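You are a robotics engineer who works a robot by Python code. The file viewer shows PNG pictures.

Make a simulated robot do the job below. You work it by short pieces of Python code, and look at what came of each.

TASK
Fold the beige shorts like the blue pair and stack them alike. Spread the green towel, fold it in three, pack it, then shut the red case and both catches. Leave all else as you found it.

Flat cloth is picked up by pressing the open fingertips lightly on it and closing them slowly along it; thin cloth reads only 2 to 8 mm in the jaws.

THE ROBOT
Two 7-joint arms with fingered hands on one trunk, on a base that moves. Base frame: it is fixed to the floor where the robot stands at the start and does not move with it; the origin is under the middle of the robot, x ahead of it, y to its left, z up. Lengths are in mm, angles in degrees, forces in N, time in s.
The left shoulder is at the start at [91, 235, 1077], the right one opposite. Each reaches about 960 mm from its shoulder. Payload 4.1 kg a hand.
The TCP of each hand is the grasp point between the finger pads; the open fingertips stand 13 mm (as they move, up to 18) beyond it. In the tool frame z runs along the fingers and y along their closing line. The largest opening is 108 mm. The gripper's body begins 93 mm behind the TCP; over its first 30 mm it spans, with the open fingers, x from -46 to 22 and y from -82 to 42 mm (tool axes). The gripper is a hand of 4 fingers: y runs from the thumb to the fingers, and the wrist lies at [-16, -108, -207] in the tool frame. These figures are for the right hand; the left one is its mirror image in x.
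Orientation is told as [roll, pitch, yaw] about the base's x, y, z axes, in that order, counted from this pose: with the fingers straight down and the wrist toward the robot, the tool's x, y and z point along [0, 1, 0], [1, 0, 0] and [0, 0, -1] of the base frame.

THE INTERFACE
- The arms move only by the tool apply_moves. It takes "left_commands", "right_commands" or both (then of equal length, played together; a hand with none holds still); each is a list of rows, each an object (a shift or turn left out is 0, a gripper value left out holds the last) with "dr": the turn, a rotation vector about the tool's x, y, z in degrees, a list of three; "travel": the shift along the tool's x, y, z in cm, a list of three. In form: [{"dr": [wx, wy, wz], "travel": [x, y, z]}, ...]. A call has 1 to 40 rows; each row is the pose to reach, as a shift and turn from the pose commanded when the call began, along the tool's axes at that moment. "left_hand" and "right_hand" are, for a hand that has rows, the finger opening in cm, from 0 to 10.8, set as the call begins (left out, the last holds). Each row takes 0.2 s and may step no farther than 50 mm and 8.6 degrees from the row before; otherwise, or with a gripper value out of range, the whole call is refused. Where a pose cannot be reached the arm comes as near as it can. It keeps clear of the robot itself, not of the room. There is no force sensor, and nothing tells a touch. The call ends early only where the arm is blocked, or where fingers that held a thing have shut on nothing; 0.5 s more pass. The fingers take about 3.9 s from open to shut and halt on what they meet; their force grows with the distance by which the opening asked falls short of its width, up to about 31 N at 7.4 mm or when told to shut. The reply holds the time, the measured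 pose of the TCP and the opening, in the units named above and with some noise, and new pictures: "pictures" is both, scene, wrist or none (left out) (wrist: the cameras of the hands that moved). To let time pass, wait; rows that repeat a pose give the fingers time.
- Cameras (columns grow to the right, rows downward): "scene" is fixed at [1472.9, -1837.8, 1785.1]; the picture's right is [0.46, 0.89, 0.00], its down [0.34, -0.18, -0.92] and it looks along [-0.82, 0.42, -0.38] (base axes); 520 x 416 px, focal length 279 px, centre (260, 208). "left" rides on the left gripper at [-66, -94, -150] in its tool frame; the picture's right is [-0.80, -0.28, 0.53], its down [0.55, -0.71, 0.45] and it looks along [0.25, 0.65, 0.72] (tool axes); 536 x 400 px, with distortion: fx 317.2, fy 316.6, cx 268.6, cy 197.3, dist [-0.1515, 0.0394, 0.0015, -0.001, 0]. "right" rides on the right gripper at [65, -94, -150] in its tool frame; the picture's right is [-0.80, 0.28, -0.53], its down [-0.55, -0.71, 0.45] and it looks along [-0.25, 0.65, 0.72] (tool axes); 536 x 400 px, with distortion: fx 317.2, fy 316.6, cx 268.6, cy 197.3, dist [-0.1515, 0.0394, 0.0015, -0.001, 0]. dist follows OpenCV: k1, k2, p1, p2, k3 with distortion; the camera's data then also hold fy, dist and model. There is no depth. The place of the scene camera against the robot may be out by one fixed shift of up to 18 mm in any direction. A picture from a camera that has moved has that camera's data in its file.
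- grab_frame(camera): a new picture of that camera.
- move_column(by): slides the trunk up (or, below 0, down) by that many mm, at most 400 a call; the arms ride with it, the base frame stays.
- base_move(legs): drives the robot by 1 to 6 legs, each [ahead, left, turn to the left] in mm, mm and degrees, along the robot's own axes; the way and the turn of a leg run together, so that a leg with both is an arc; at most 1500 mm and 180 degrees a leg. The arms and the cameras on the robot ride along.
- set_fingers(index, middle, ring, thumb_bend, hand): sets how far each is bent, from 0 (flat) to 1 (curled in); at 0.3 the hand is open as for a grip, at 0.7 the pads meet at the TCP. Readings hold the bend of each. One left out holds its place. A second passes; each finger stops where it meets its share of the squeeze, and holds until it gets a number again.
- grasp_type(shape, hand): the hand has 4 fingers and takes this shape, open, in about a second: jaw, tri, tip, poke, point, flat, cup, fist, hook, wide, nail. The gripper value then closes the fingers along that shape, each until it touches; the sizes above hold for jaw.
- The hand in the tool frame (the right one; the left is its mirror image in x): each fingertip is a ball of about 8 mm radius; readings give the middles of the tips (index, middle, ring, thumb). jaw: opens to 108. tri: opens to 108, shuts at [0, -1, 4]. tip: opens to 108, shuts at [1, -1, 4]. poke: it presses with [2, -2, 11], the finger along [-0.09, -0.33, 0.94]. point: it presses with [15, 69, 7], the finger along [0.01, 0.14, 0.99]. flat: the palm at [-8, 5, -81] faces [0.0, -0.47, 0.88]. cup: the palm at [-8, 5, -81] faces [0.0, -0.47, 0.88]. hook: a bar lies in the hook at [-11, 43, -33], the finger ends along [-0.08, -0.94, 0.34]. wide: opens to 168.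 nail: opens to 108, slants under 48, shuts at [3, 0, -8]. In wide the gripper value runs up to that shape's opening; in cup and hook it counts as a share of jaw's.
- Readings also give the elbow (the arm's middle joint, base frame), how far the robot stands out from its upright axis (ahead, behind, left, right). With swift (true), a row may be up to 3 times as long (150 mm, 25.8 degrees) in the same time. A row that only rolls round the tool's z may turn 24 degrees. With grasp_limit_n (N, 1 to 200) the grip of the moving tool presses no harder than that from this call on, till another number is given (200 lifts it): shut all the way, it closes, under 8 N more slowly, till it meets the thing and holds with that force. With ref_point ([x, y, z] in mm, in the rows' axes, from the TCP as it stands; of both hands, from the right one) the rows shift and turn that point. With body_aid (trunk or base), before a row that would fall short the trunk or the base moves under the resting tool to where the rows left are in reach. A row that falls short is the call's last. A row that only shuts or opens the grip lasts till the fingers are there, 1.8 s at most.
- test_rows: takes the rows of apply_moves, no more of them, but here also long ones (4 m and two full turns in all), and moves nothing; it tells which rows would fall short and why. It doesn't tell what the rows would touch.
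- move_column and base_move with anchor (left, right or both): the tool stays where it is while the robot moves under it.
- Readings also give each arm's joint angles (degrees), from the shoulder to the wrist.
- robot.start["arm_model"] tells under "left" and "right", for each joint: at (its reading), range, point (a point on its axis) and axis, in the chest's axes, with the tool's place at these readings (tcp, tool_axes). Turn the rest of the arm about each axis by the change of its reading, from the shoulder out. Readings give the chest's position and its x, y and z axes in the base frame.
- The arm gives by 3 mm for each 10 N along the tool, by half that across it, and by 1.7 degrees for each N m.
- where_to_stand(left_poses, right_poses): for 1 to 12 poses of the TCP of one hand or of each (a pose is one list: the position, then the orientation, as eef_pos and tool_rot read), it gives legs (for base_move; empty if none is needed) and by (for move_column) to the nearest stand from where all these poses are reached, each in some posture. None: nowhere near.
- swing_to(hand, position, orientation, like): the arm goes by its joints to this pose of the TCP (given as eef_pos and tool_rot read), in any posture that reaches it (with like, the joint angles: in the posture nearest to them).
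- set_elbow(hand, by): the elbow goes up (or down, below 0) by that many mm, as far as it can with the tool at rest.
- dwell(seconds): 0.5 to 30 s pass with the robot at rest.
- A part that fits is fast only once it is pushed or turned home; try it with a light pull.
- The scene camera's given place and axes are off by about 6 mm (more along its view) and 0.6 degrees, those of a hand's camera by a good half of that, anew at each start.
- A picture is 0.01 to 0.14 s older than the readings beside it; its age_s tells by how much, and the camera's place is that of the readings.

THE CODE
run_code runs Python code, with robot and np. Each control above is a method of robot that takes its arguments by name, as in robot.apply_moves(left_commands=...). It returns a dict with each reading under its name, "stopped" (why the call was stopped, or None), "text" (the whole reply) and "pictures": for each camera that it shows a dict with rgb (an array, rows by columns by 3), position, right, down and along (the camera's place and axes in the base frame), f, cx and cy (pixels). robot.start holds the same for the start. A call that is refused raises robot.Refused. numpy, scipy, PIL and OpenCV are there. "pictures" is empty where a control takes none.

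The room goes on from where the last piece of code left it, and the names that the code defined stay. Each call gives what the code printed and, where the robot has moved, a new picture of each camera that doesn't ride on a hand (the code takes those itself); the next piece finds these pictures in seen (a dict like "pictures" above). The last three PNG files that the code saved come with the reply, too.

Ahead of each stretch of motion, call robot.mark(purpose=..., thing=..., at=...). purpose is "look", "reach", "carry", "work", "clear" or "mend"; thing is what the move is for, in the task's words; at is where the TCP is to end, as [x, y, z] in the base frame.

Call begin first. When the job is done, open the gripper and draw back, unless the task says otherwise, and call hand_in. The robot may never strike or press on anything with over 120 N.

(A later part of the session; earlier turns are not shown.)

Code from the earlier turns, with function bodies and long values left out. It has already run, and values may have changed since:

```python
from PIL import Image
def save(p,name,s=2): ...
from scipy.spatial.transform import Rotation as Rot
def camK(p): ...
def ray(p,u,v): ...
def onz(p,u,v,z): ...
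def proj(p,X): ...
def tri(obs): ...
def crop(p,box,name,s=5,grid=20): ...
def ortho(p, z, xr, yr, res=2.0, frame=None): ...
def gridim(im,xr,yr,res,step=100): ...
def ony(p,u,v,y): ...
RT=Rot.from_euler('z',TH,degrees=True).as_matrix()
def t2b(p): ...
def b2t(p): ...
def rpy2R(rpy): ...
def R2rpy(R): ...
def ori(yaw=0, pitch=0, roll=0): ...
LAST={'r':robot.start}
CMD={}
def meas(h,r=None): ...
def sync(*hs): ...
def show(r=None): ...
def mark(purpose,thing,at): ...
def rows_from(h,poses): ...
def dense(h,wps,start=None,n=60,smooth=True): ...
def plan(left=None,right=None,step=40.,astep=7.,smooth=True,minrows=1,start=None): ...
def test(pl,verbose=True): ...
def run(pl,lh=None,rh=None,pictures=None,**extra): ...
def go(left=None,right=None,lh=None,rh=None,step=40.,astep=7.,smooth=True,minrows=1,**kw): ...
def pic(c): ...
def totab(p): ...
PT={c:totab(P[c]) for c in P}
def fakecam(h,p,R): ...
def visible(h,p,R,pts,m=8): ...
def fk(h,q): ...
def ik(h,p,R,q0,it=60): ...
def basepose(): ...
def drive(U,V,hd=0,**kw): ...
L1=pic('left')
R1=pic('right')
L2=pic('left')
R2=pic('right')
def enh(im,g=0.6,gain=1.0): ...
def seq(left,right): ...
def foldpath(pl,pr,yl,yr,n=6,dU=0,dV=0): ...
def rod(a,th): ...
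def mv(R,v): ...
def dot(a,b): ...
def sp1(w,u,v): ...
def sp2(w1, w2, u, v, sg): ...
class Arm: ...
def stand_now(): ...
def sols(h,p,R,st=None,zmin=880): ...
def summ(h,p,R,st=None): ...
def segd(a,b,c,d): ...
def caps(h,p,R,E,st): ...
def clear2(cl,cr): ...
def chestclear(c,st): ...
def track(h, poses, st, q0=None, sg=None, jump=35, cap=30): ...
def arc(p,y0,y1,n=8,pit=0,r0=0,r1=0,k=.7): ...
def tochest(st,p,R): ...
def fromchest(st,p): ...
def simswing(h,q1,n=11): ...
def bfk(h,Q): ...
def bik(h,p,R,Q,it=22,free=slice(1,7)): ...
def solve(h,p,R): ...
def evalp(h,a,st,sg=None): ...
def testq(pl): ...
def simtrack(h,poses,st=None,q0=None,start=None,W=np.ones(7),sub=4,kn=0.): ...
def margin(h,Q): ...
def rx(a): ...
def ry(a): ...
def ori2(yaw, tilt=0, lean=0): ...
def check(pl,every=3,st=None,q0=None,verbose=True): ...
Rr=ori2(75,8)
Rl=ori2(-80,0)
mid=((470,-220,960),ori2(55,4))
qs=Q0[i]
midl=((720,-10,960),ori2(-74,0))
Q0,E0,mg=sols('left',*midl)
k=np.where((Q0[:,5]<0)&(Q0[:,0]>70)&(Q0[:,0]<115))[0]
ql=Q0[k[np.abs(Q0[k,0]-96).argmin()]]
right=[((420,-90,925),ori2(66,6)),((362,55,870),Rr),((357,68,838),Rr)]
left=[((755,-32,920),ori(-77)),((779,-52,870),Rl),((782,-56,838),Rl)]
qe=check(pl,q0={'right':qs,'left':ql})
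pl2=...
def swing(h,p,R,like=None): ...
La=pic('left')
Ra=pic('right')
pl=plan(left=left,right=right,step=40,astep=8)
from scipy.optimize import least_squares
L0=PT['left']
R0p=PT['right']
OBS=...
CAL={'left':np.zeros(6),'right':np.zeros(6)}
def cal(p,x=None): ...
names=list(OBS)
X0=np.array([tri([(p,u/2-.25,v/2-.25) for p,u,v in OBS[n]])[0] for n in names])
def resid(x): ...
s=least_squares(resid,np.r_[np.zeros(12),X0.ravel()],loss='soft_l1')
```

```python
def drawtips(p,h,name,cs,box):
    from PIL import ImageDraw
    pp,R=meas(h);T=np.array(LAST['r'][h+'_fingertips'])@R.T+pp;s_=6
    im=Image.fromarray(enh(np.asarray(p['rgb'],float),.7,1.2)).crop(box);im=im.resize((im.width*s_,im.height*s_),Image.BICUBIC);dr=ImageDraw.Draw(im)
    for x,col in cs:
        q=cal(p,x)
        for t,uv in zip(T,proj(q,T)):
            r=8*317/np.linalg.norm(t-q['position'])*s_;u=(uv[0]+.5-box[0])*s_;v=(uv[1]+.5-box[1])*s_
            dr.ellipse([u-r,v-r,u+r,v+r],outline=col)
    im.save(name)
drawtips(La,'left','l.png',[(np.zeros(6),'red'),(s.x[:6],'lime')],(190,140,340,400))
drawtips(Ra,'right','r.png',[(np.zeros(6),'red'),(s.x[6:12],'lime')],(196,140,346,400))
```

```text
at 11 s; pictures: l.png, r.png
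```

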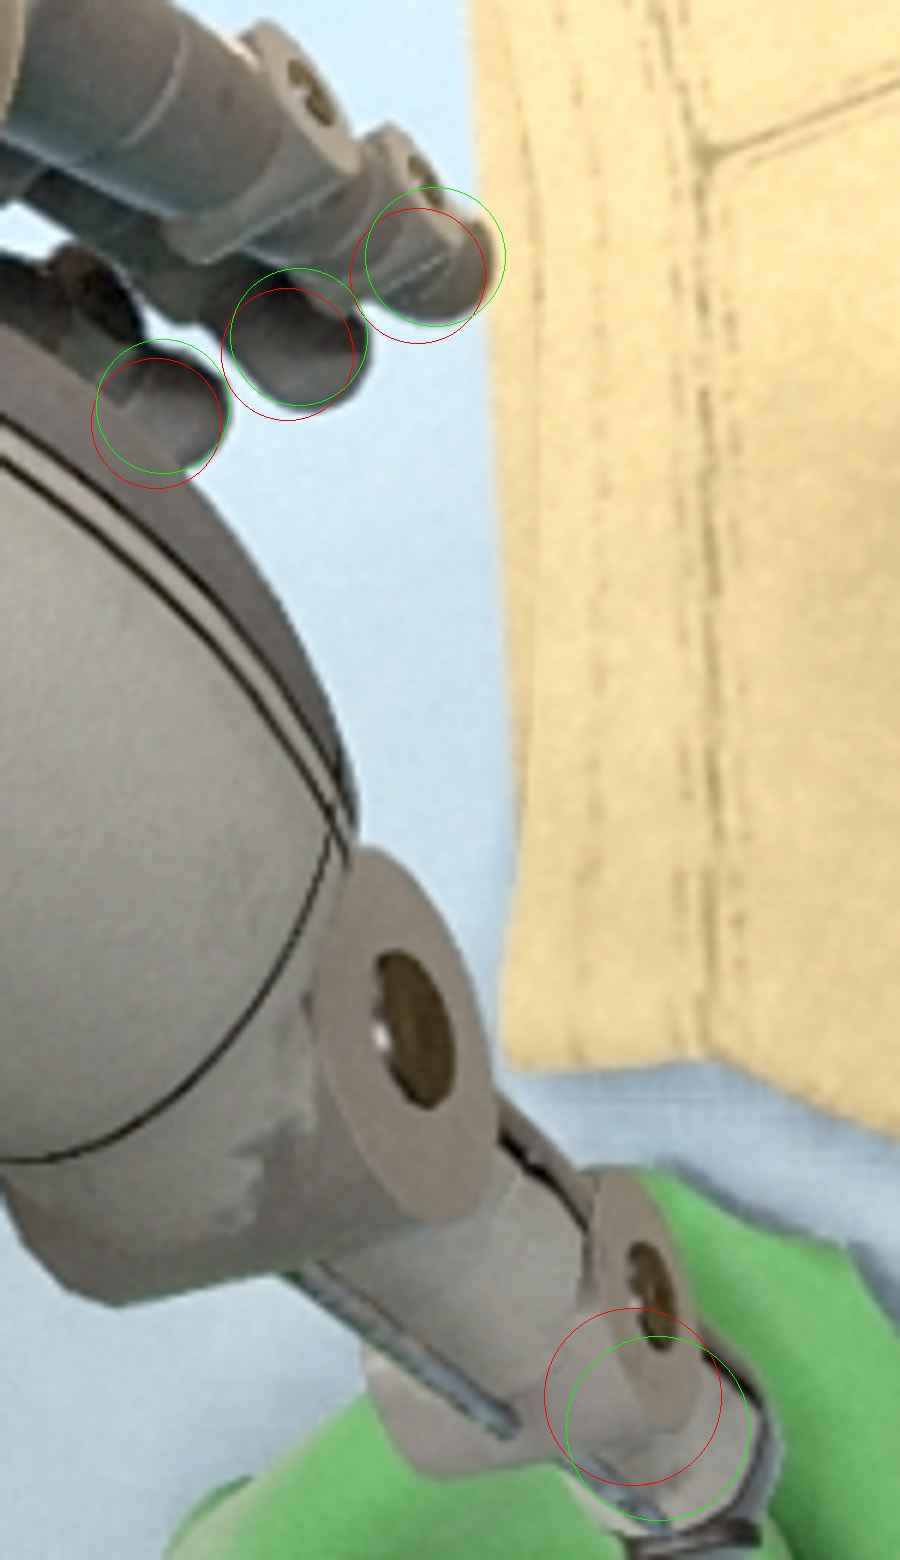

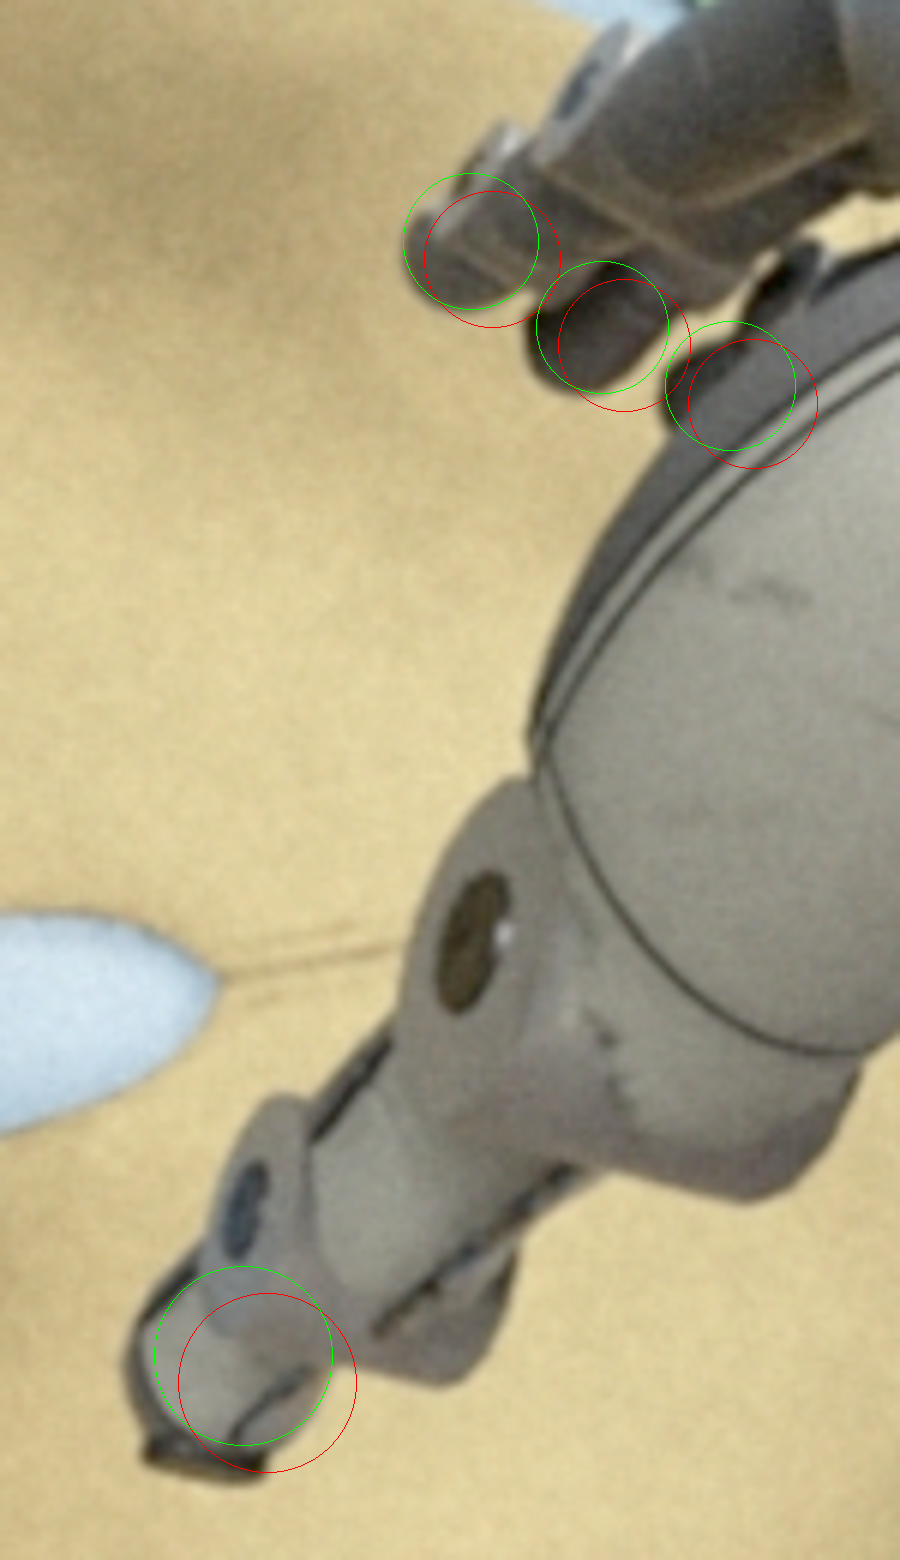

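```python
CAL['left']=s.x[:6].copy();CAL['right']=s.x[6:12].copy()
RAW=[]
def pic(c,n=1):
    ps=[robot.grab_frame(camera=c)['pictures'][c] for i in range(n)]
    p=totab(ps[0]);p['h']=c
    if n>1:
        p['rgb']=np.mean([np.asarray(x['rgb'],float) for x in ps],0); p['position']=np.mean([b2t(x['position']) for x in ps],0)
    if c=='scene': return p
    q=cal(p);q['raw']=p;return q
def tips(h):
    p,R=meas(h);return np.array(LAST['r'][h+'_fingertips'])@R.T+p
right=[((420,-90,920),ori2(66,6)),((364,52,855),Rr),((358,68,812),Rr)]
left=[((755,-32,915),ori(-77)),((780,-52,855),Rl),((783,-55,812),Rl)]
mark('reach','beige shorts',(358,68,812))
go(left,right,lh=4.5,rh=4.5,step=34);show()
for h in('left','right'): print(h,LAST['r'][h+'_fingertips'],tips(h).round(1))
Lb=pic('left');Rb=pic('right');save(Lb,'l.png');save(Rb,'r.png')
```

```text
left [784.8 -54.3 811.9] [  0.1  -0.2 -79.7] open 45.6 cmd [783. -55. 812.] q [83, 47, -80, 67, 124, -58, -53] elb [ 462.  176. 1089.]
right [358.4  66.7 810.6] [ 7.8  0.  75.4] open 45.4 cmd [358.  68. 812.] q [85, 6, -73, 95, -112, 57, -144] elb [ 484. -362. 1024.]
base [  27. -226.] 0.1 chest z 1056.2 t 14.6 stopped None
left [[-8.2, 30.2, 3.8], [9.3, 30.3, 3.9], [27.0, 31.2, 0.8], [2.2, -30.2, 2.8]] [[782.1 -85.5 808.2]
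 [799.4 -82.5 808.1]
 [816.9 -80.2 811.3]
 [781.6 -24.2 809. ]]
right [[8.0, 30.3, 4.6], [-11.1, 30.4, 4.3], [-25.9, 31.2, -0.9], [-2.3, -31.1, 3.0]] [[357.7  98.2 807.1]
 [376.1  93.5 804.8]
 [391.2  90.4 808. ]
 [352.3  36.1 807.3]]
at 15 s; pictures: scene, l.png, r.png
```

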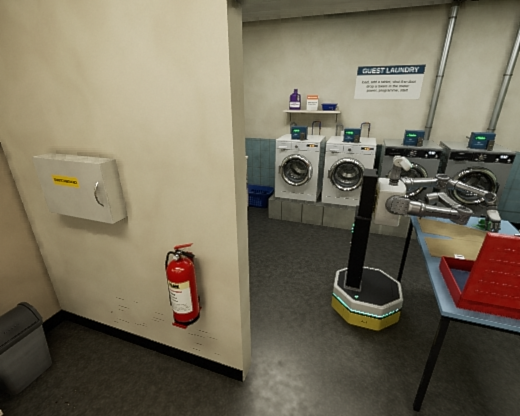

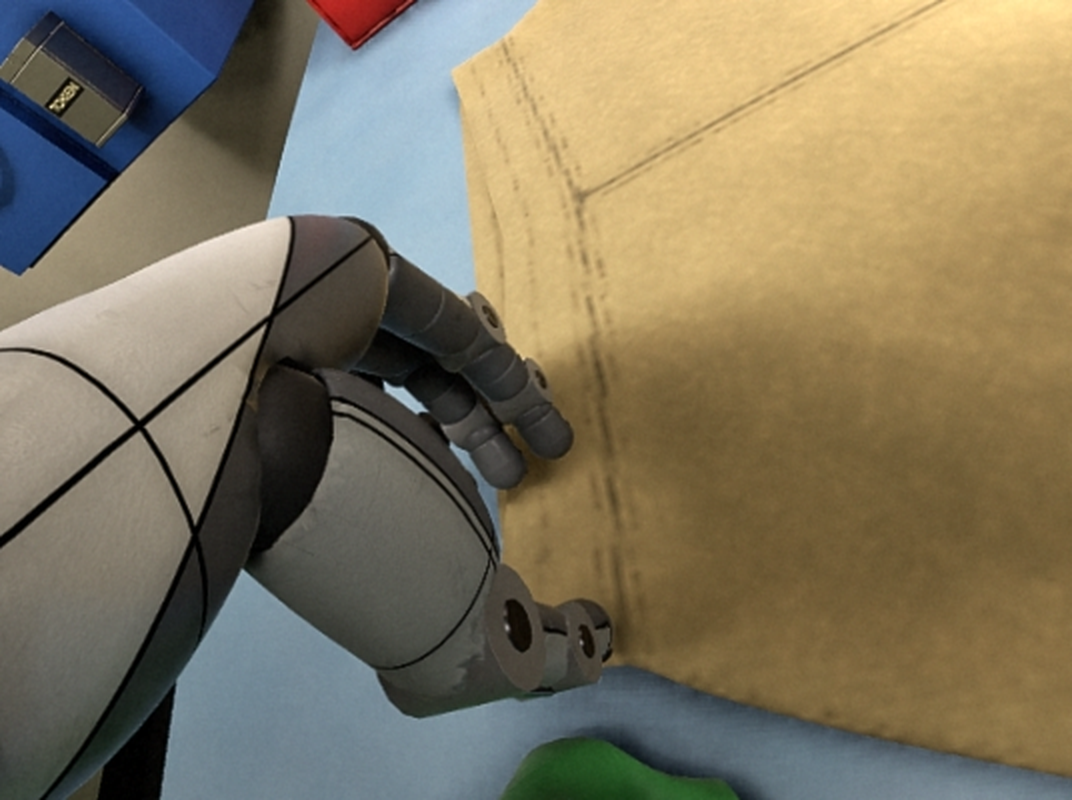

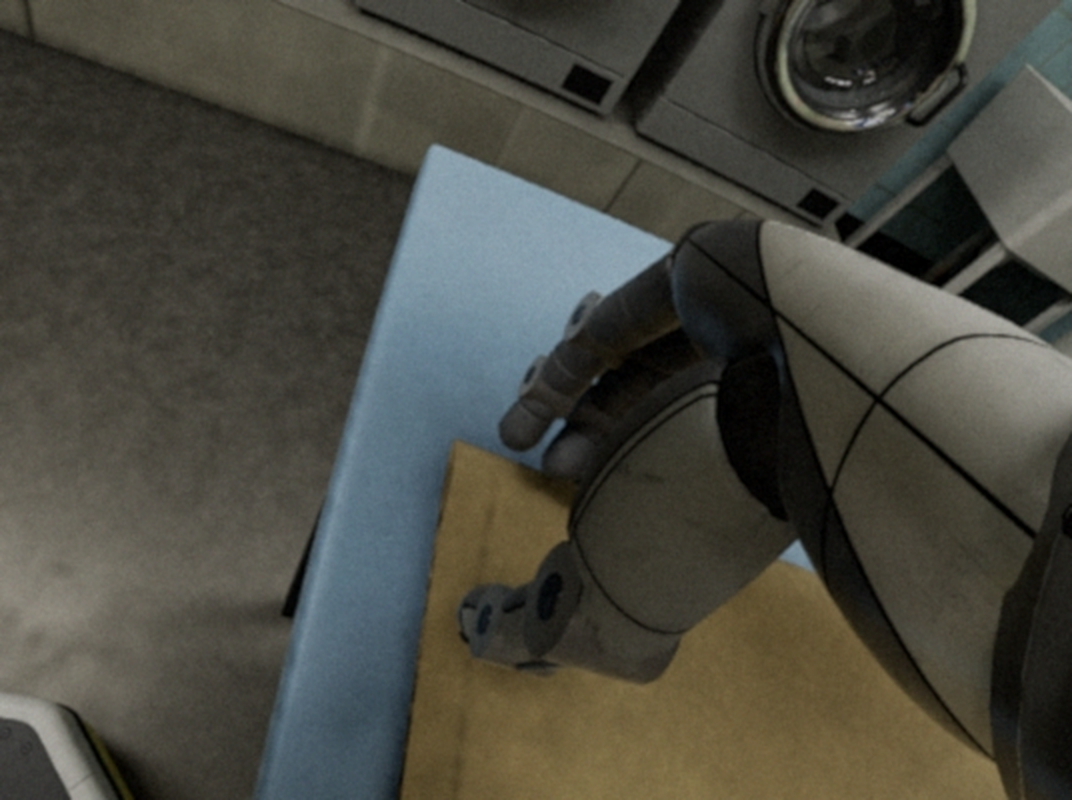

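```python
OBS['seamT'].append((Lb['raw'],580,198));OBS['waistR'].append((Lb['raw'],452,70));OBS['caseFFbot'].append((Lb['raw'],353,50))
OBS['hemLo'].append((Rb['raw'],456,441));OBS['tableNL']=[(Rb['raw'],434,144),(Ra,86,3)]
def ba():
    global names
    names=list(OBS)
    X0=np.array([tri([(cal(p),u/2-.25,v/2-.25) for p,u,v in OBS[n]])[0] for n in names])
    s=least_squares(resid,np.r_[CAL['left'],CAL['right'],X0.ravel()],loss='soft_l1')
    print(s.x[:12].round(2),np.sqrt(np.mean(s.fun**2)))
    for n,b in zip(names,s.x[12:].reshape(-1,3)): print(n,b.round(1))
    CAL['left']=s.x[:6].copy();CAL['right']=s.x[6:12].copy()
ba()
def oz(p,u,v,z): return onz(p,u/2-.25,v/2-.25,z).round(1)
print(oz(cal(Lb['raw']),628,665,783),oz(cal(Rb['raw']),456,441,780),oz(cal(Rb['raw']),545,474,780))
```

```text
[-1.7   0.14  7.6   0.33 -0.06  0.56  0.39  1.53 -1.14  0.16 -0.44 -0.17] 0.790453146124033
seamT [ 758.4 -217.1  781.4]
crotch [ 528.1 -217.   781.3]
waistR [ 819.  -412.8  788.3]
waistL [822.2 -22.9 788.8]
hemLo [340.5 100.6 783. ]
hemLi [ 339.3 -181.   778.4]
hemRi [ 339.2 -250.1  779.1]
hemRo [ 341.2 -532.9  784.8]
caseFFtop [ 939.5 -630.7  864.3]
caseFFbot [ 939.6 -630.3  781.4]
caseNFtop [ 365.4 -644.4  862.5]
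caseNFbot [ 363.4 -644.3  780.5]
latchA [ 490.  -569.8  844. ]
latchB [ 445.8 -569.7  844. ]
blueW [ 655.2 -847.5  801.4]
tableFL [1022.1  272.9  779.8]
towelC [725.2  92.1 776.3]
tableNL [307.6 279.8 771.6]
[780.5 -17.1 783. ] [341.7 102.6 780. ] [376.8  99.2 780. ]
at 15 s; pictures: none, as the robot has not moved
```

```python
Rr=ori2(75,4)
def fing():
    for h in('left','right'): print(h,LAST['r'][h+'_bend'],LAST['r'][h+'_fingertips'],'z',tips(h)[:,2].round(1))
mark('reach','beige shorts',(358,67,790))
go([((783,-56,790),Rl)],[((358,67,790),Rr)],step=8);show();fing()
```

```text
left [784.6 -56.7 794. ] [  0.2  -0.2 -79.7] open 45.7 cmd [783. -56. 790.] q [81, 46, -80, 66, 124, -57, -54] elb [ 464.  173. 1076.]
right [357.2  66.6 794.3] [ 3.8 -0.1 75.5] open 46.6 cmd [358.  67. 790.] q [86, 4, -75, 96, -117, 57, -141] elb [ 481. -353. 1026.]
base [  27. -226.] 0.1 chest z 1056.7 t 15.7 stopped None
left [0.54, 0.54, 0.53, 0.53] [[-8.2, 30.2, 3.8], [9.6, 29.6, 4.0], [27.0, 31.2, 0.8], [2.7, -29.9, 2.5]] z [790.3 790.1 793.4 791.4]
right [0.53, 0.54, 0.53, 0.52] [[8.0, 30.3, 4.6], [-9.9, 30.3, 3.2], [-25.9, 31.2, -0.9], [-3.4, -29.8, 2.5]] z [790.3 790.5 793.5 791.5]
at 16 s; pictures: scene
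```

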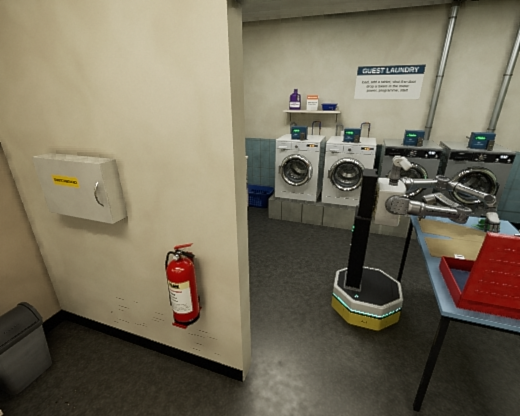

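```python
def pinch(spec,n=8,hold=2,lean=-1.2,**kw):
    pl={}
    for h,sh in spec.items():
        p,R=CMD[h];R2_=R@rx(lean);y=R[:,1]*[1,1,0]
        pl[h]=[(p+y*sh*min(1,(i+1)/n),R2_) for i in range(n+hold)]
    return run(pl,lh=0 if 'left' in spec else None,rh=0 if 'right' in spec else None,**kw)
mark('work','beige shorts',(353,47,790))
pinch({'left':19,'right':-19});show();fing()
Lb=pic('left');Rb=pic('right');save(Lb,'l.png');save(Rb,'r.png')
```

```text
left [787.6 -75.2 794.6] [  0.   -1.2 -79.7] open 0.0 cmd [786.3 -74.7 790. ] q [81, 44, -78, 65, 124, -57, -54] elb [ 468.  162. 1072.]
right [353.3  47.6 795. ] [ 3.5 -1.2 75.3] open 0.0 cmd [353.1  48.6 790. ] q [85, 7, -75, 101, -119, 57, -139] elb [ 486. -371. 1026.]
base [  27. -226.] 0.1 chest z 1056.3 t 18.2 stopped None
left [0.71, 0.71, 0.71, 0.66] [[-9.9, 1.6, 4.0], [8.5, 4.0, 3.5], [26.3, 0.5, 1.3], [-0.1, -13.9, 2.7]] z [790.6 791.2 793.3 791.6]
right [0.69, 0.71, 0.71, 0.69] [[9.7, 5.5, 4.3], [-11.0, 6.5, 4.2], [-27.0, 2.3, 0.7], [0.7, -9.8, 2.6]] z [791.4 790.3 792.7 792.2]
at 18 s; pictures: scene, l.png, r.png
```

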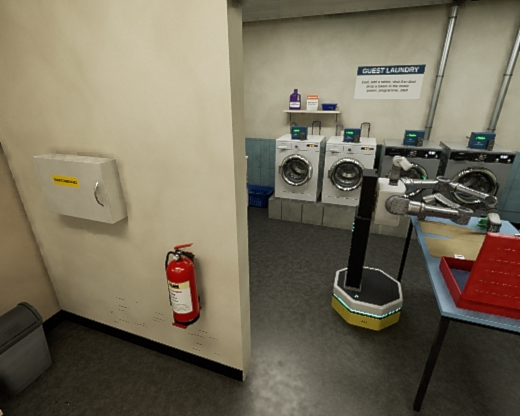

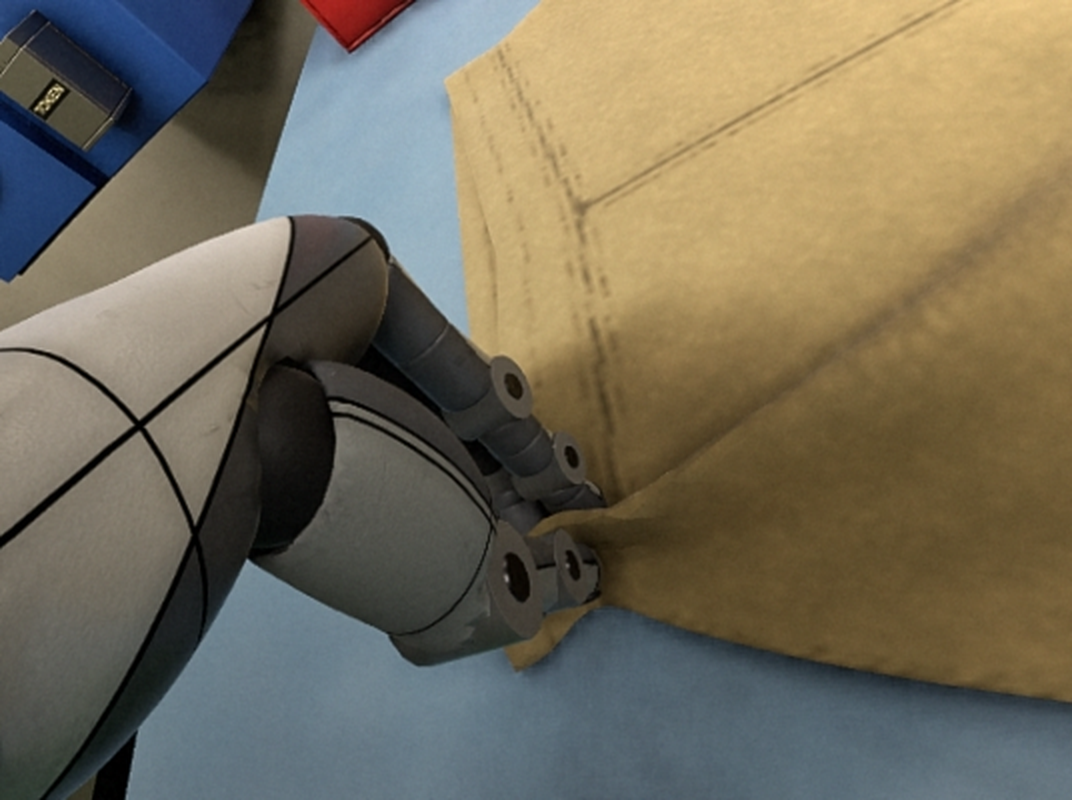

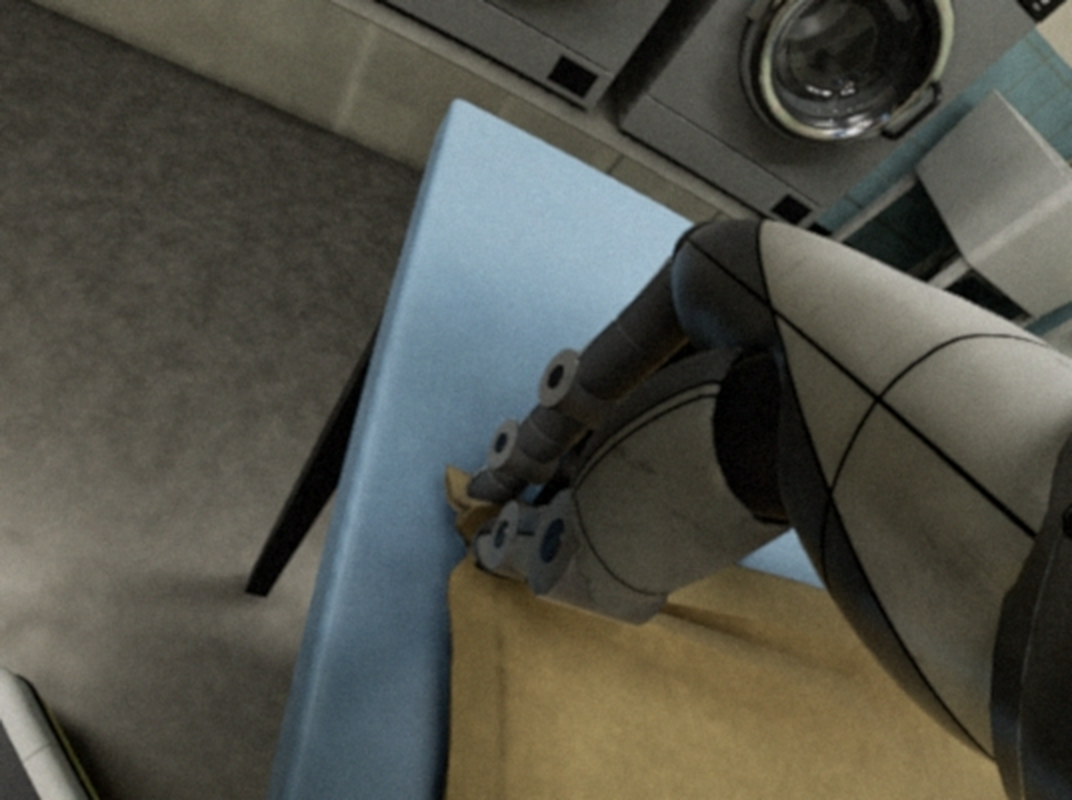

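```python
Rl=CMD['left'][1];Rr=CMD['right'][1]
left=[((786,-77,815),Rl),((786,-86,842),Rl),((786,-97,852),Rl)]
right=[((353,42,835),Rr),((354,-10,915),Rr),((355,-97,948),Rr)]
pl=plan(left,right,step=25);check(pl);
mark('work','beige shorts',(355,-97,948))
run(pl);show()
Lb=pic('left');Rb=pic('right');save(Lb,'l.png');save(Rb,'r.png')
```

```text
left rows 10 err 0 margin 40 (j5 row 6) qend [86, 44, -78, 66, 124, -60, -49] elbow end [ 471.  154. 1100.] min elbow z 1074 elbow V range 154.0 162.0 chest 330
right rows 10 err 0 margin 23 (j4 row 9) qend [90, 31, -59, 121, -99, 66, -141] elbow end [ 496. -512. 1113.] min elbow z 1035 elbow V range -512.0 -373.0 chest 77
arm-arm clearance 28 at row 4
left [787.3 -97.1 851.8] [ -0.2  -1.1 -79.7] open 0.0 cmd [786. -97. 852.] q [86, 45, -79, 68, 124, -59, -48] elb [ 469.  157. 1106.]
right [355.  -98.2 946.9] [ 3.7 -1.2 75.2] open 0.0 cmd [355. -97. 948.] q [91, 31, -60, 122, -99, 66, -141] elb [ 493. -512. 1117.]
base [  27. -226.] 0.1 chest z 1057.0 t 21.7 stopped None
at 22 s; pictures: scene, l.png, r.png
```

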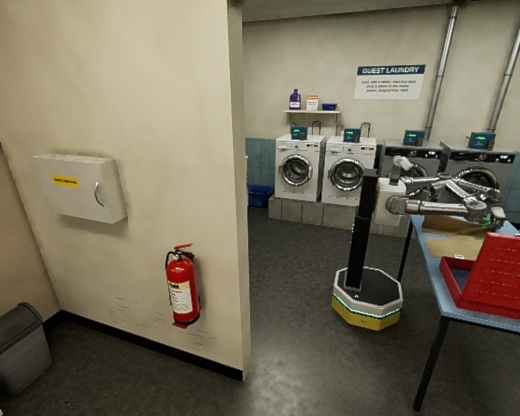

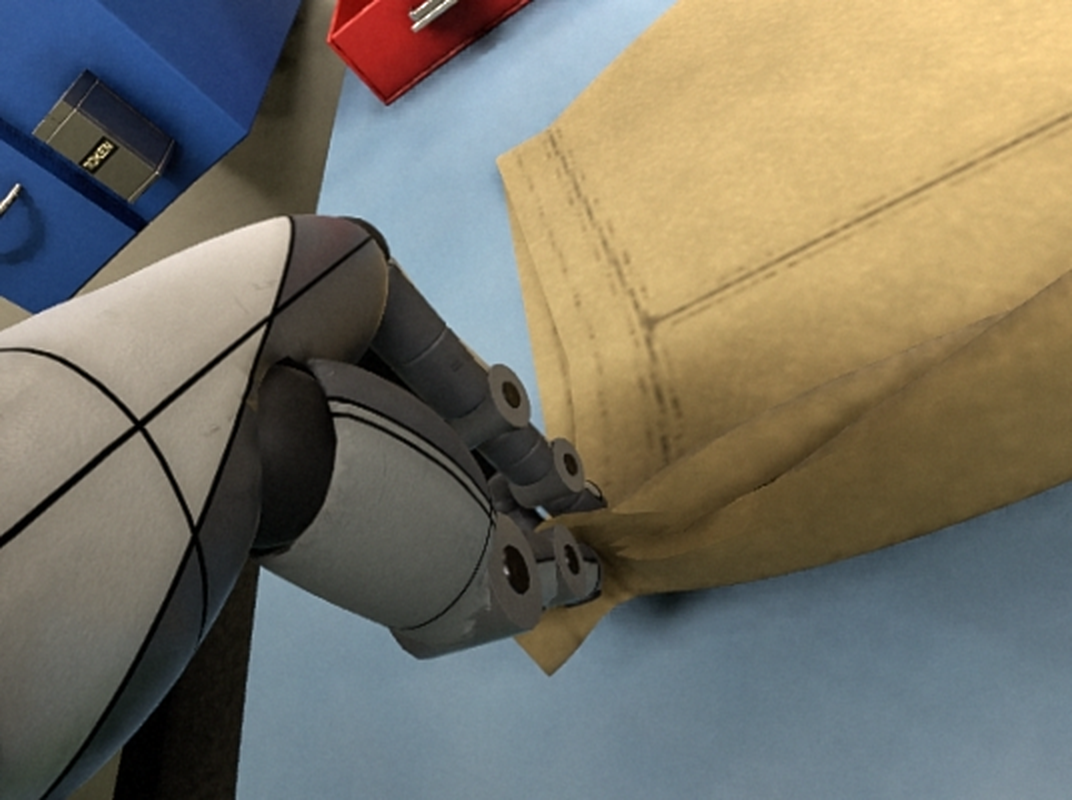

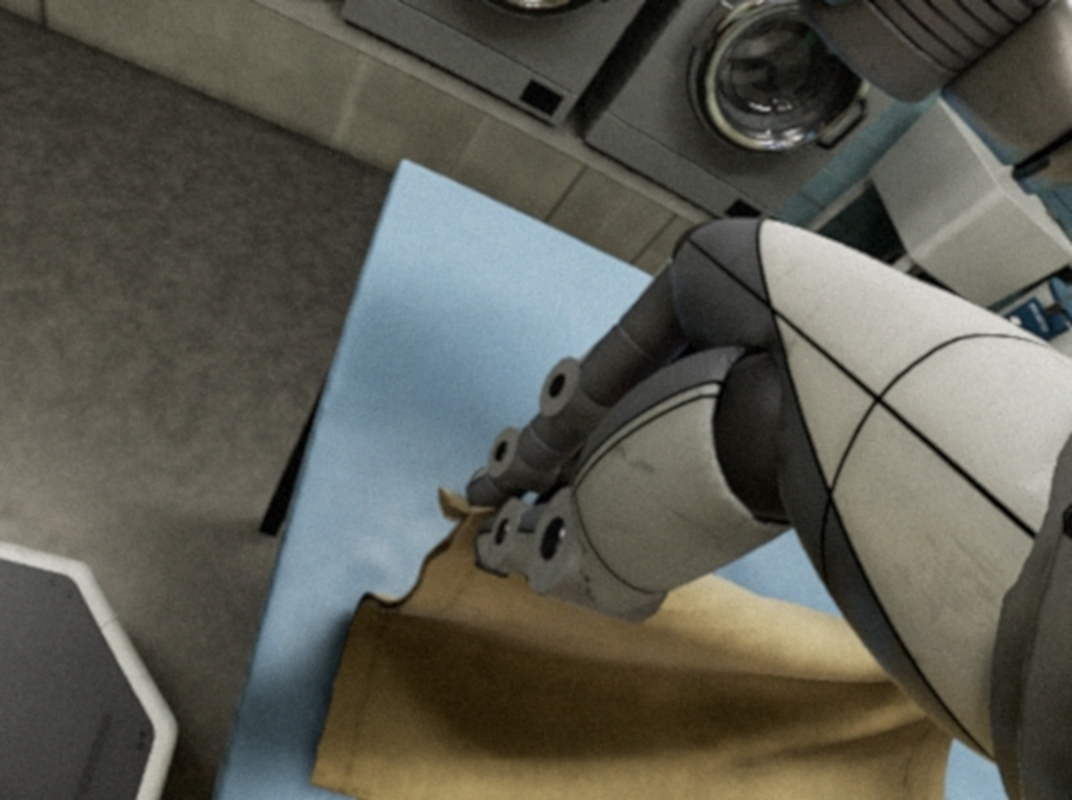

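```python
def glide(U,V,hd=0,**kw):
    # base move; commanded poses ride along
    p0,h0=basepose();old=dict(CMD)
    p,h=basepose(); th=np.radians(hd-h)
    c,s_=np.cos(np.radians(h)),np.sin(np.radians(h))
    d=np.array([[c,s_],[-s_,c]])@(np.array([U,V])-p)
    if abs(th)>np.radians(.6):
        M=np.array([[np.sin(th),-(1-np.cos(th))],[1-np.cos(th),np.sin(th)]])/th; d=np.linalg.solve(M,d)
    else: th=0
    r=robot.base_move(legs=[[float(d[0]),float(d[1]),float(np.degrees(th))]],**kw); LAST['r']=r
    if r['stopped']: print(r['text'])
    sync(); return r
mark('work','beige shorts',(355,-337,948))
glide(27,-466);show()
Lb=pic('left');Rb=pic('right');save(Lb,'l.png');save(Rb,'r.png')
```

```text
left [ 786.9 -334.5  851.7] [ -0.2  -1.1 -79.6] open 0.0 cmd [ 786.9 -334.5  851.7] q [86, 45, -79, 68, 124, -59, -48] elb [ 469.  -81. 1106.]
right [ 354. -336.  947.] [ 3.7 -1.2 75.3] open 0.0 cmd [ 354. -336.  947.] q [91, 31, -60, 122, -99, 66, -140] elb [ 493. -750. 1118.]
base [  22. -461.] 0.1 chest z 1057.0 t 24.4 stopped None
at 24 s; pictures: scene, l.png, r.png
```

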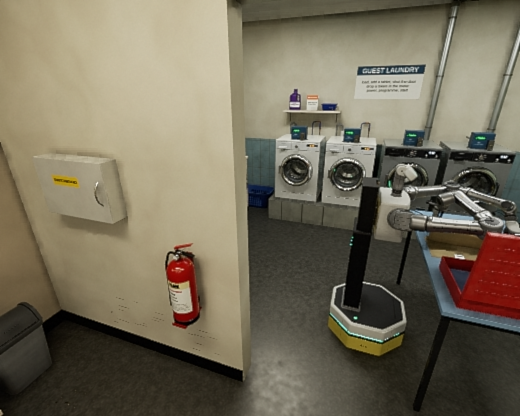

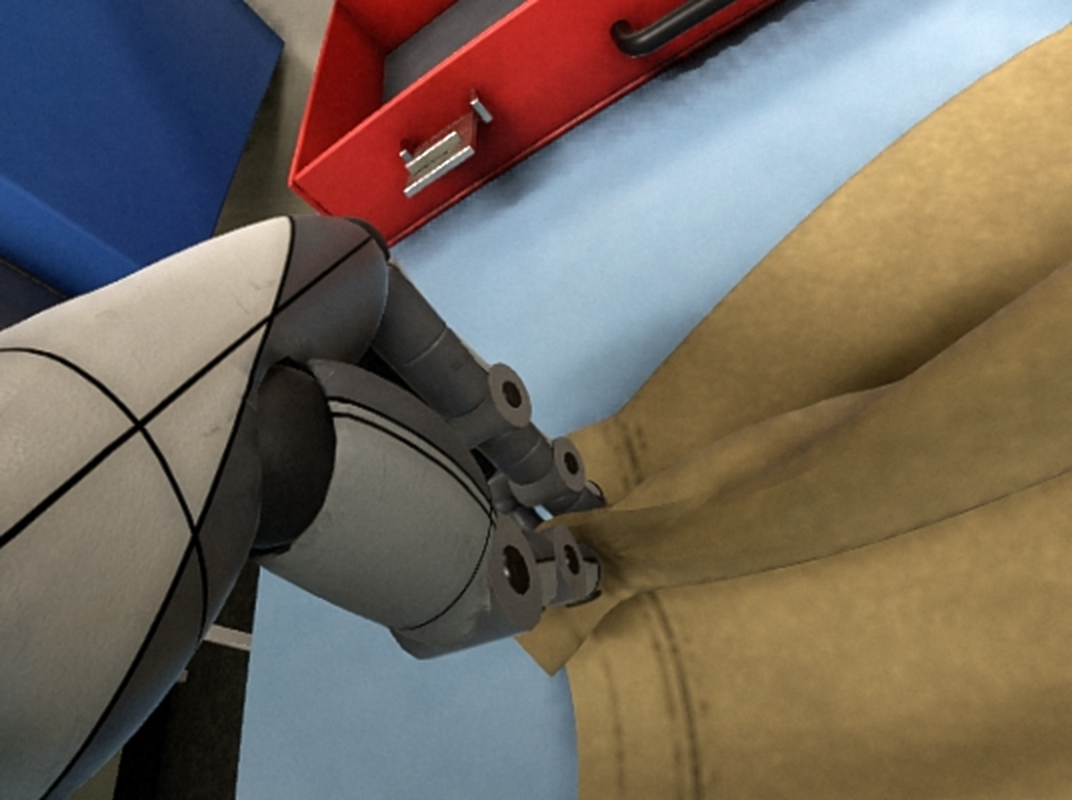

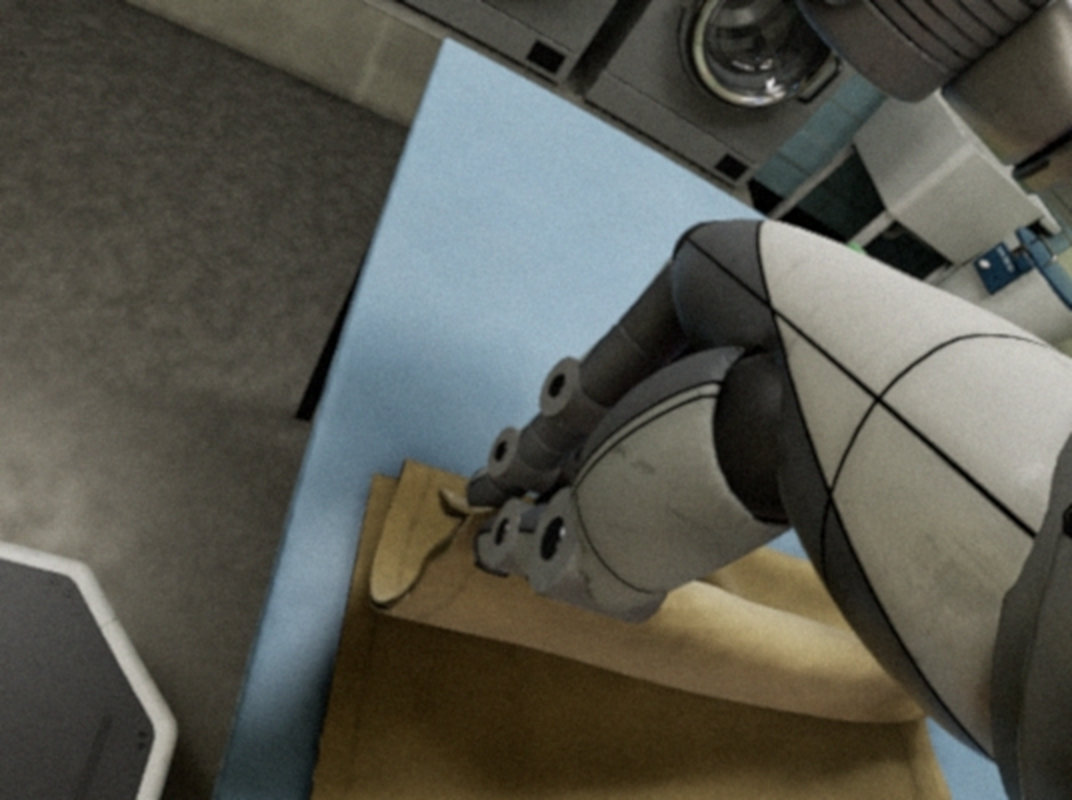

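```python
Rl=CMD['left'][1];Rr=CMD['right'][1]
left=[((786,-342,842),rx(8)@Rl),((786,-350,824),rx(16)@Rl),((786,-354,810),rx(20)@Rl)]
right=[((352,-415,897),Rr),((351,-462,838),Rr),((352,-473,810),Rr)]
pl=plan(left,right,step=25);check(pl);t=testq(pl);print(t)
if t.startswith('every'):
    mark('work','beige shorts',(352,-473,810))
    run(pl);show()
    Lb=pic('left');Rb=pic('right');save(Lb,'l.png');save(Rb,'r.png')
```

```text
left rows 8 err 0 margin 41 (j5 row 0) qend [92, 34, -91, 63, 112, -61, -38] elbow end [ 488. -154. 1111.] min elbow z 1103 elbow V range -154.0 -93.0 chest 312
right rows 8 err 0 margin 7 (j4 row 6) qend [67, 52, -67, 137, -110, 56, -154] elbow end [ 423. -914. 1016.] min elbow z 1016 elbow V range -914.0 -777.0 chest 78
arm-arm clearance 118 at row 0
every row is in reach
left [ 785.2 -355.8  810.5] [  3.4  18.6 -79. ] open 0.0 cmd [ 786. -354.  810.] q [92, 36, -91, 67, 112, -60, -36] elb [ 488. -146. 1119.]
right [ 352.7 -474.5  810. ] [ 3.6 -1.4 75.4] open 0.0 cmd [ 352. -473.  810.] q [68, 51, -67, 138, -112, 57, -152] elb [ 427. -913. 1016.]
base [  22. -461.] 0.1 chest z 1056.8 t 26.6 stopped None
at 27 s; pictures: scene, l.png, r.png
```

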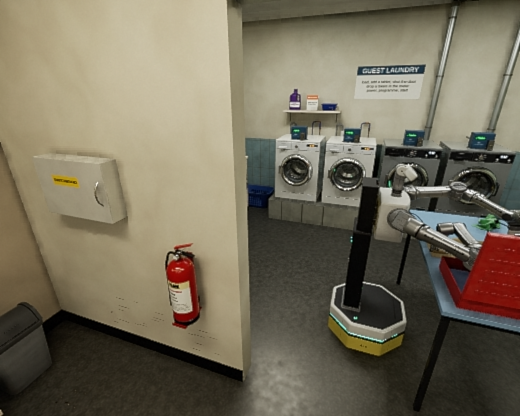

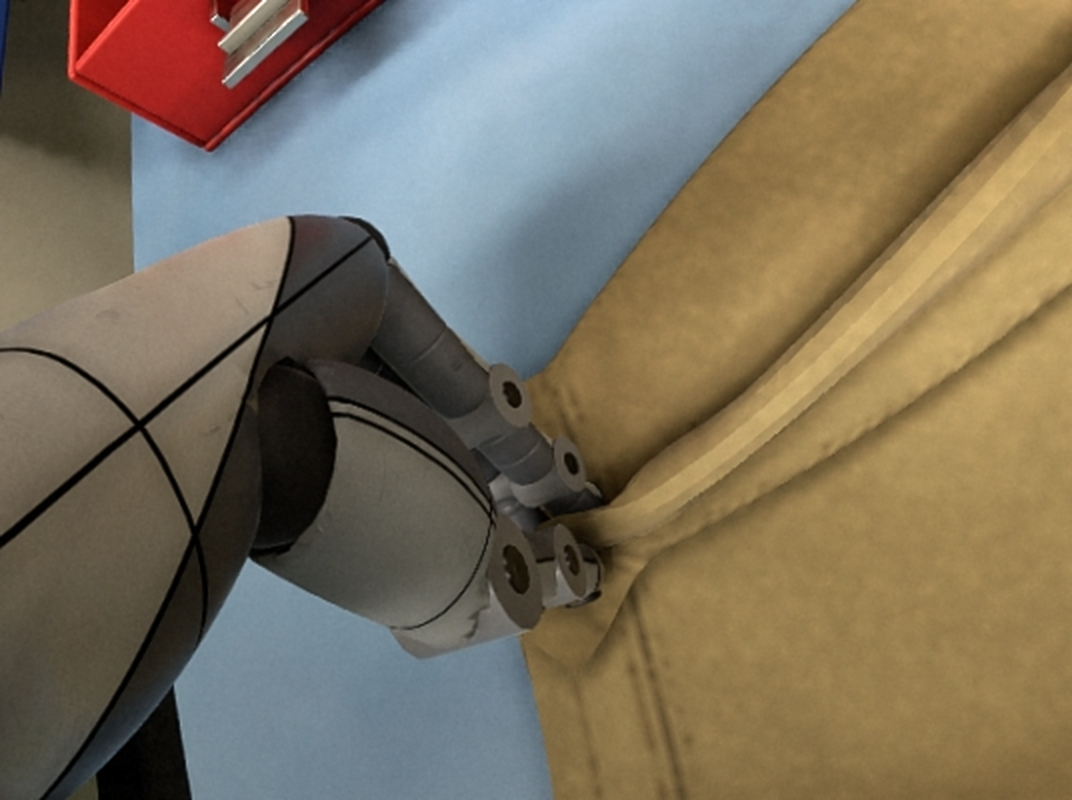

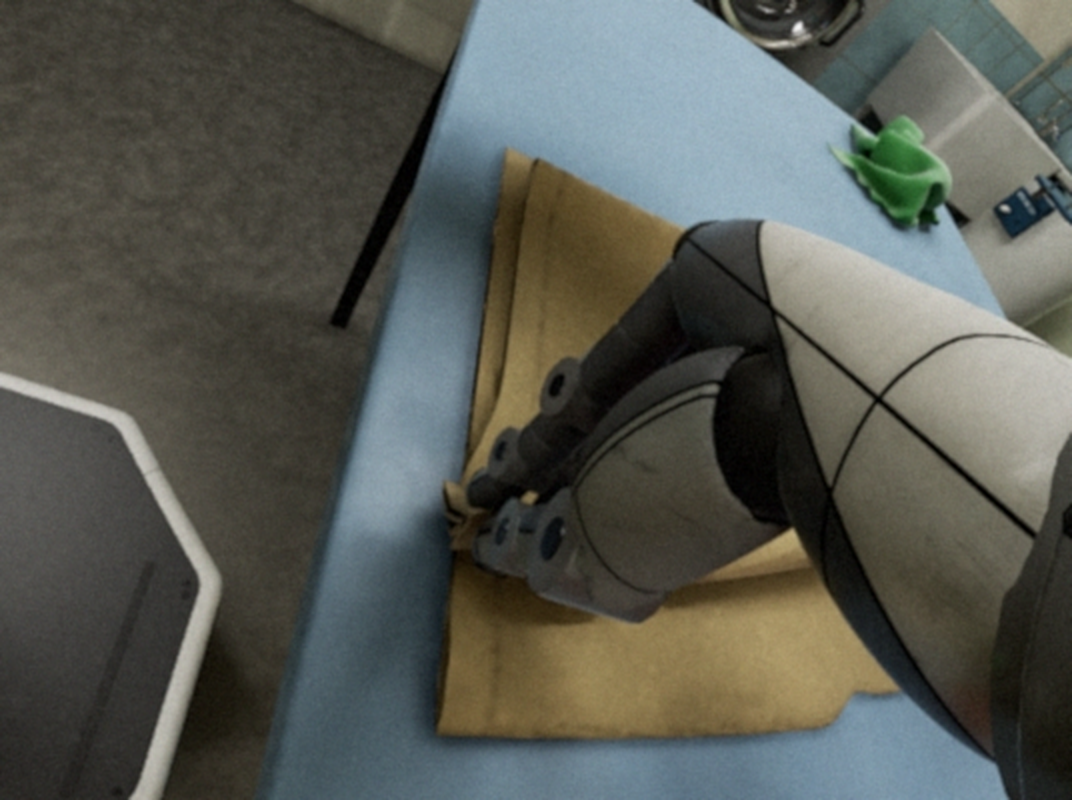

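```python
xr=(280,880);yr=(-620,-130)
a=gridim(ortho(Lb,786,xr,yr,.9),xr,yr,.9,50);b=gridim(ortho(Rb,786,xr,yr,.9),xr,yr,.9,50)
def side(*ims):
    w=sum(i.width for i in ims);im=Image.new('RGB',(w,max(i.height for i in ims)));x=0
    for i in ims: im.paste(i,(x,0));x+=i.width
    return im
side(a,b).save('o.png')
S=pic('scene',4);crop(S,(380,180,520,330),'a.png',s=6)
```

```text
at 27 s; pictures: o.png, a.png
```

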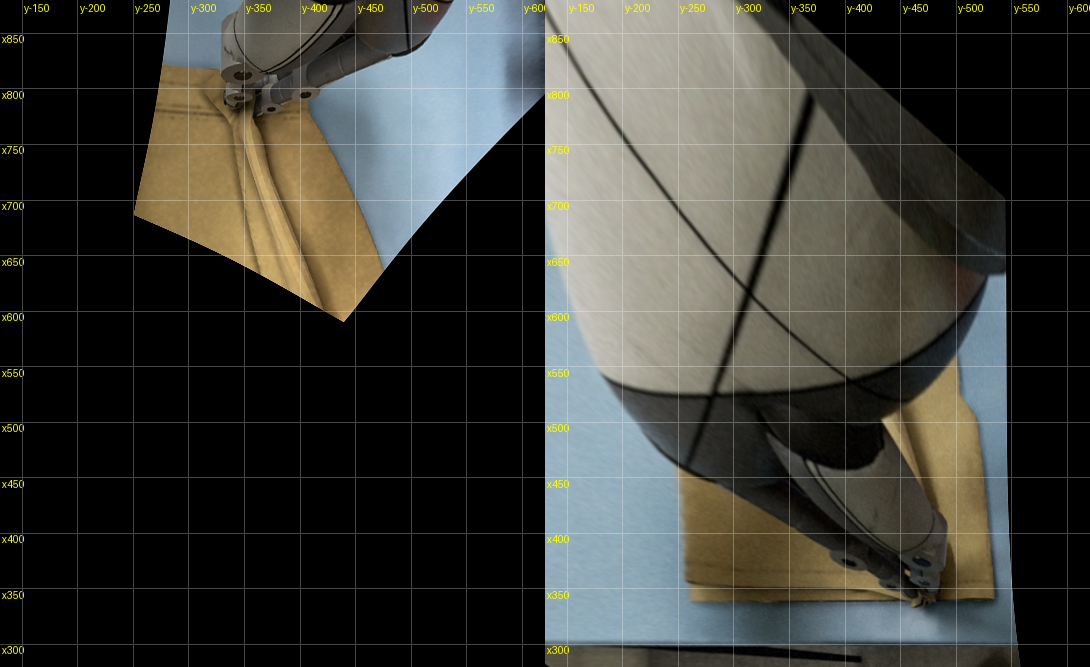

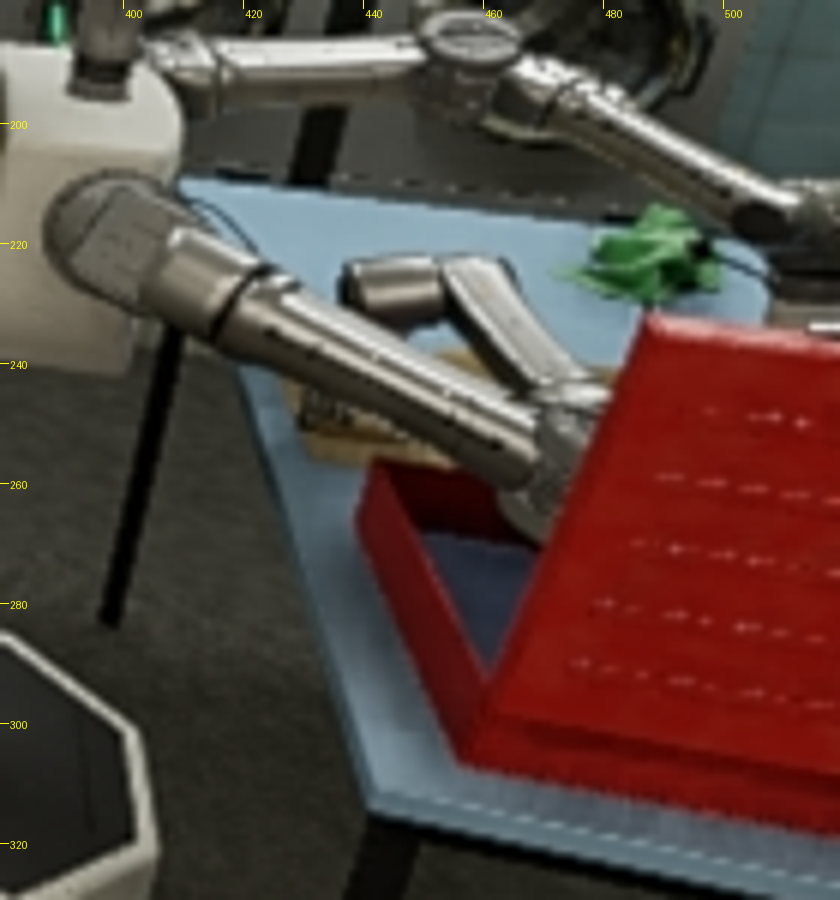

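```python
Rl=CMD['left'][1];Rr=CMD['right'][1]
left=[((786,-374,808),Rl),((786,-415,812),Rl),((780,-430,850),Rl)]
right=[((352,-492,806),Rr),((356,-532,808),Rr),((375,-535,850),Rr)]
a=plan([left[0]],[right[0]],step=3.2);b=plan(left[1:],right[1:],step=14,start={h:a[h][-1] for h in a})
pl={h:a[h]+b[h] for h in a};check(pl);t=testq(pl);print(t)
```

```text
left rows 14 err 0 margin 49 (j2 row 10) qend [96, 27, -90, 60, 113, -64, -33] elbow end [ 492. -206. 1130.] min elbow z 1107 elbow V range -208.0 -156.0 chest 294
right rows 14 err 0 margin 1 (j7 row 13) qend [68, 67, -65, 136, -94, 50, -171] elbow end [ 366. -983. 1066.] min elbow z 1017 elbow V range -983.0 -917.0 chest 79
arm-arm clearance 241 at row 0
every row is in reach
at 27 s; pictures: scene
```

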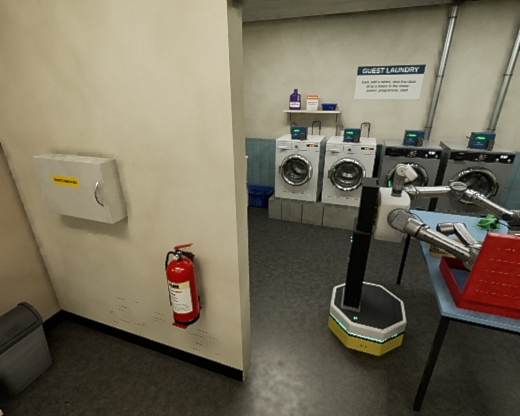

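```python
def onU(p,u,v,U):
    c,r=ray(p,u,v); return c+r*(U-c[0])/r[0]
print('lid top near corner',onU(S,487.5,231.5,385).round(),'hinge',onU(S,460.5,293.5,385).round(),'case bottom back',onU(S,456,306,385).round(), 'front top',onU(S,441.7,255.7,378).round())
right=[((352,-492,809),rx(-4)@Rr),((356,-532,814),rx(-14)@Rr),((385,-530,860),rx(-14)@ori2(65,4))]
a=plan([left[0]],[right[0]],step=3.2);b=plan(left[1:],right[1:],step=14,start={h:a[h][-1] for h in a})
pl={h:a[h]+b[h] for h in a};check(pl);t=testq(pl);print(t)
```

```text
lid top near corner [  385. -1005.  1230.] hinge [ 385. -954.  859.] case bottom back [ 385. -951.  778.] front top [ 378. -581.  856.]
left rows 15 err 0 margin 49 (j2 row 11) qend [96, 27, -90, 60, 113, -64, -33] elbow end [ 492. -206. 1130.] min elbow z 1107 elbow V range -208.0 -156.0 chest 294
right rows 15 err 0 margin 7 (j4 row 8) qend [80, 56, -66, 135, -99, 71, -148] elbow end [ 427. -914. 1095.] min elbow z 1018 elbow V range -927.0 -914.0 chest 79
arm-arm clearance 230 at row 14
every row is in reach
at 27 s; pictures: scene
```

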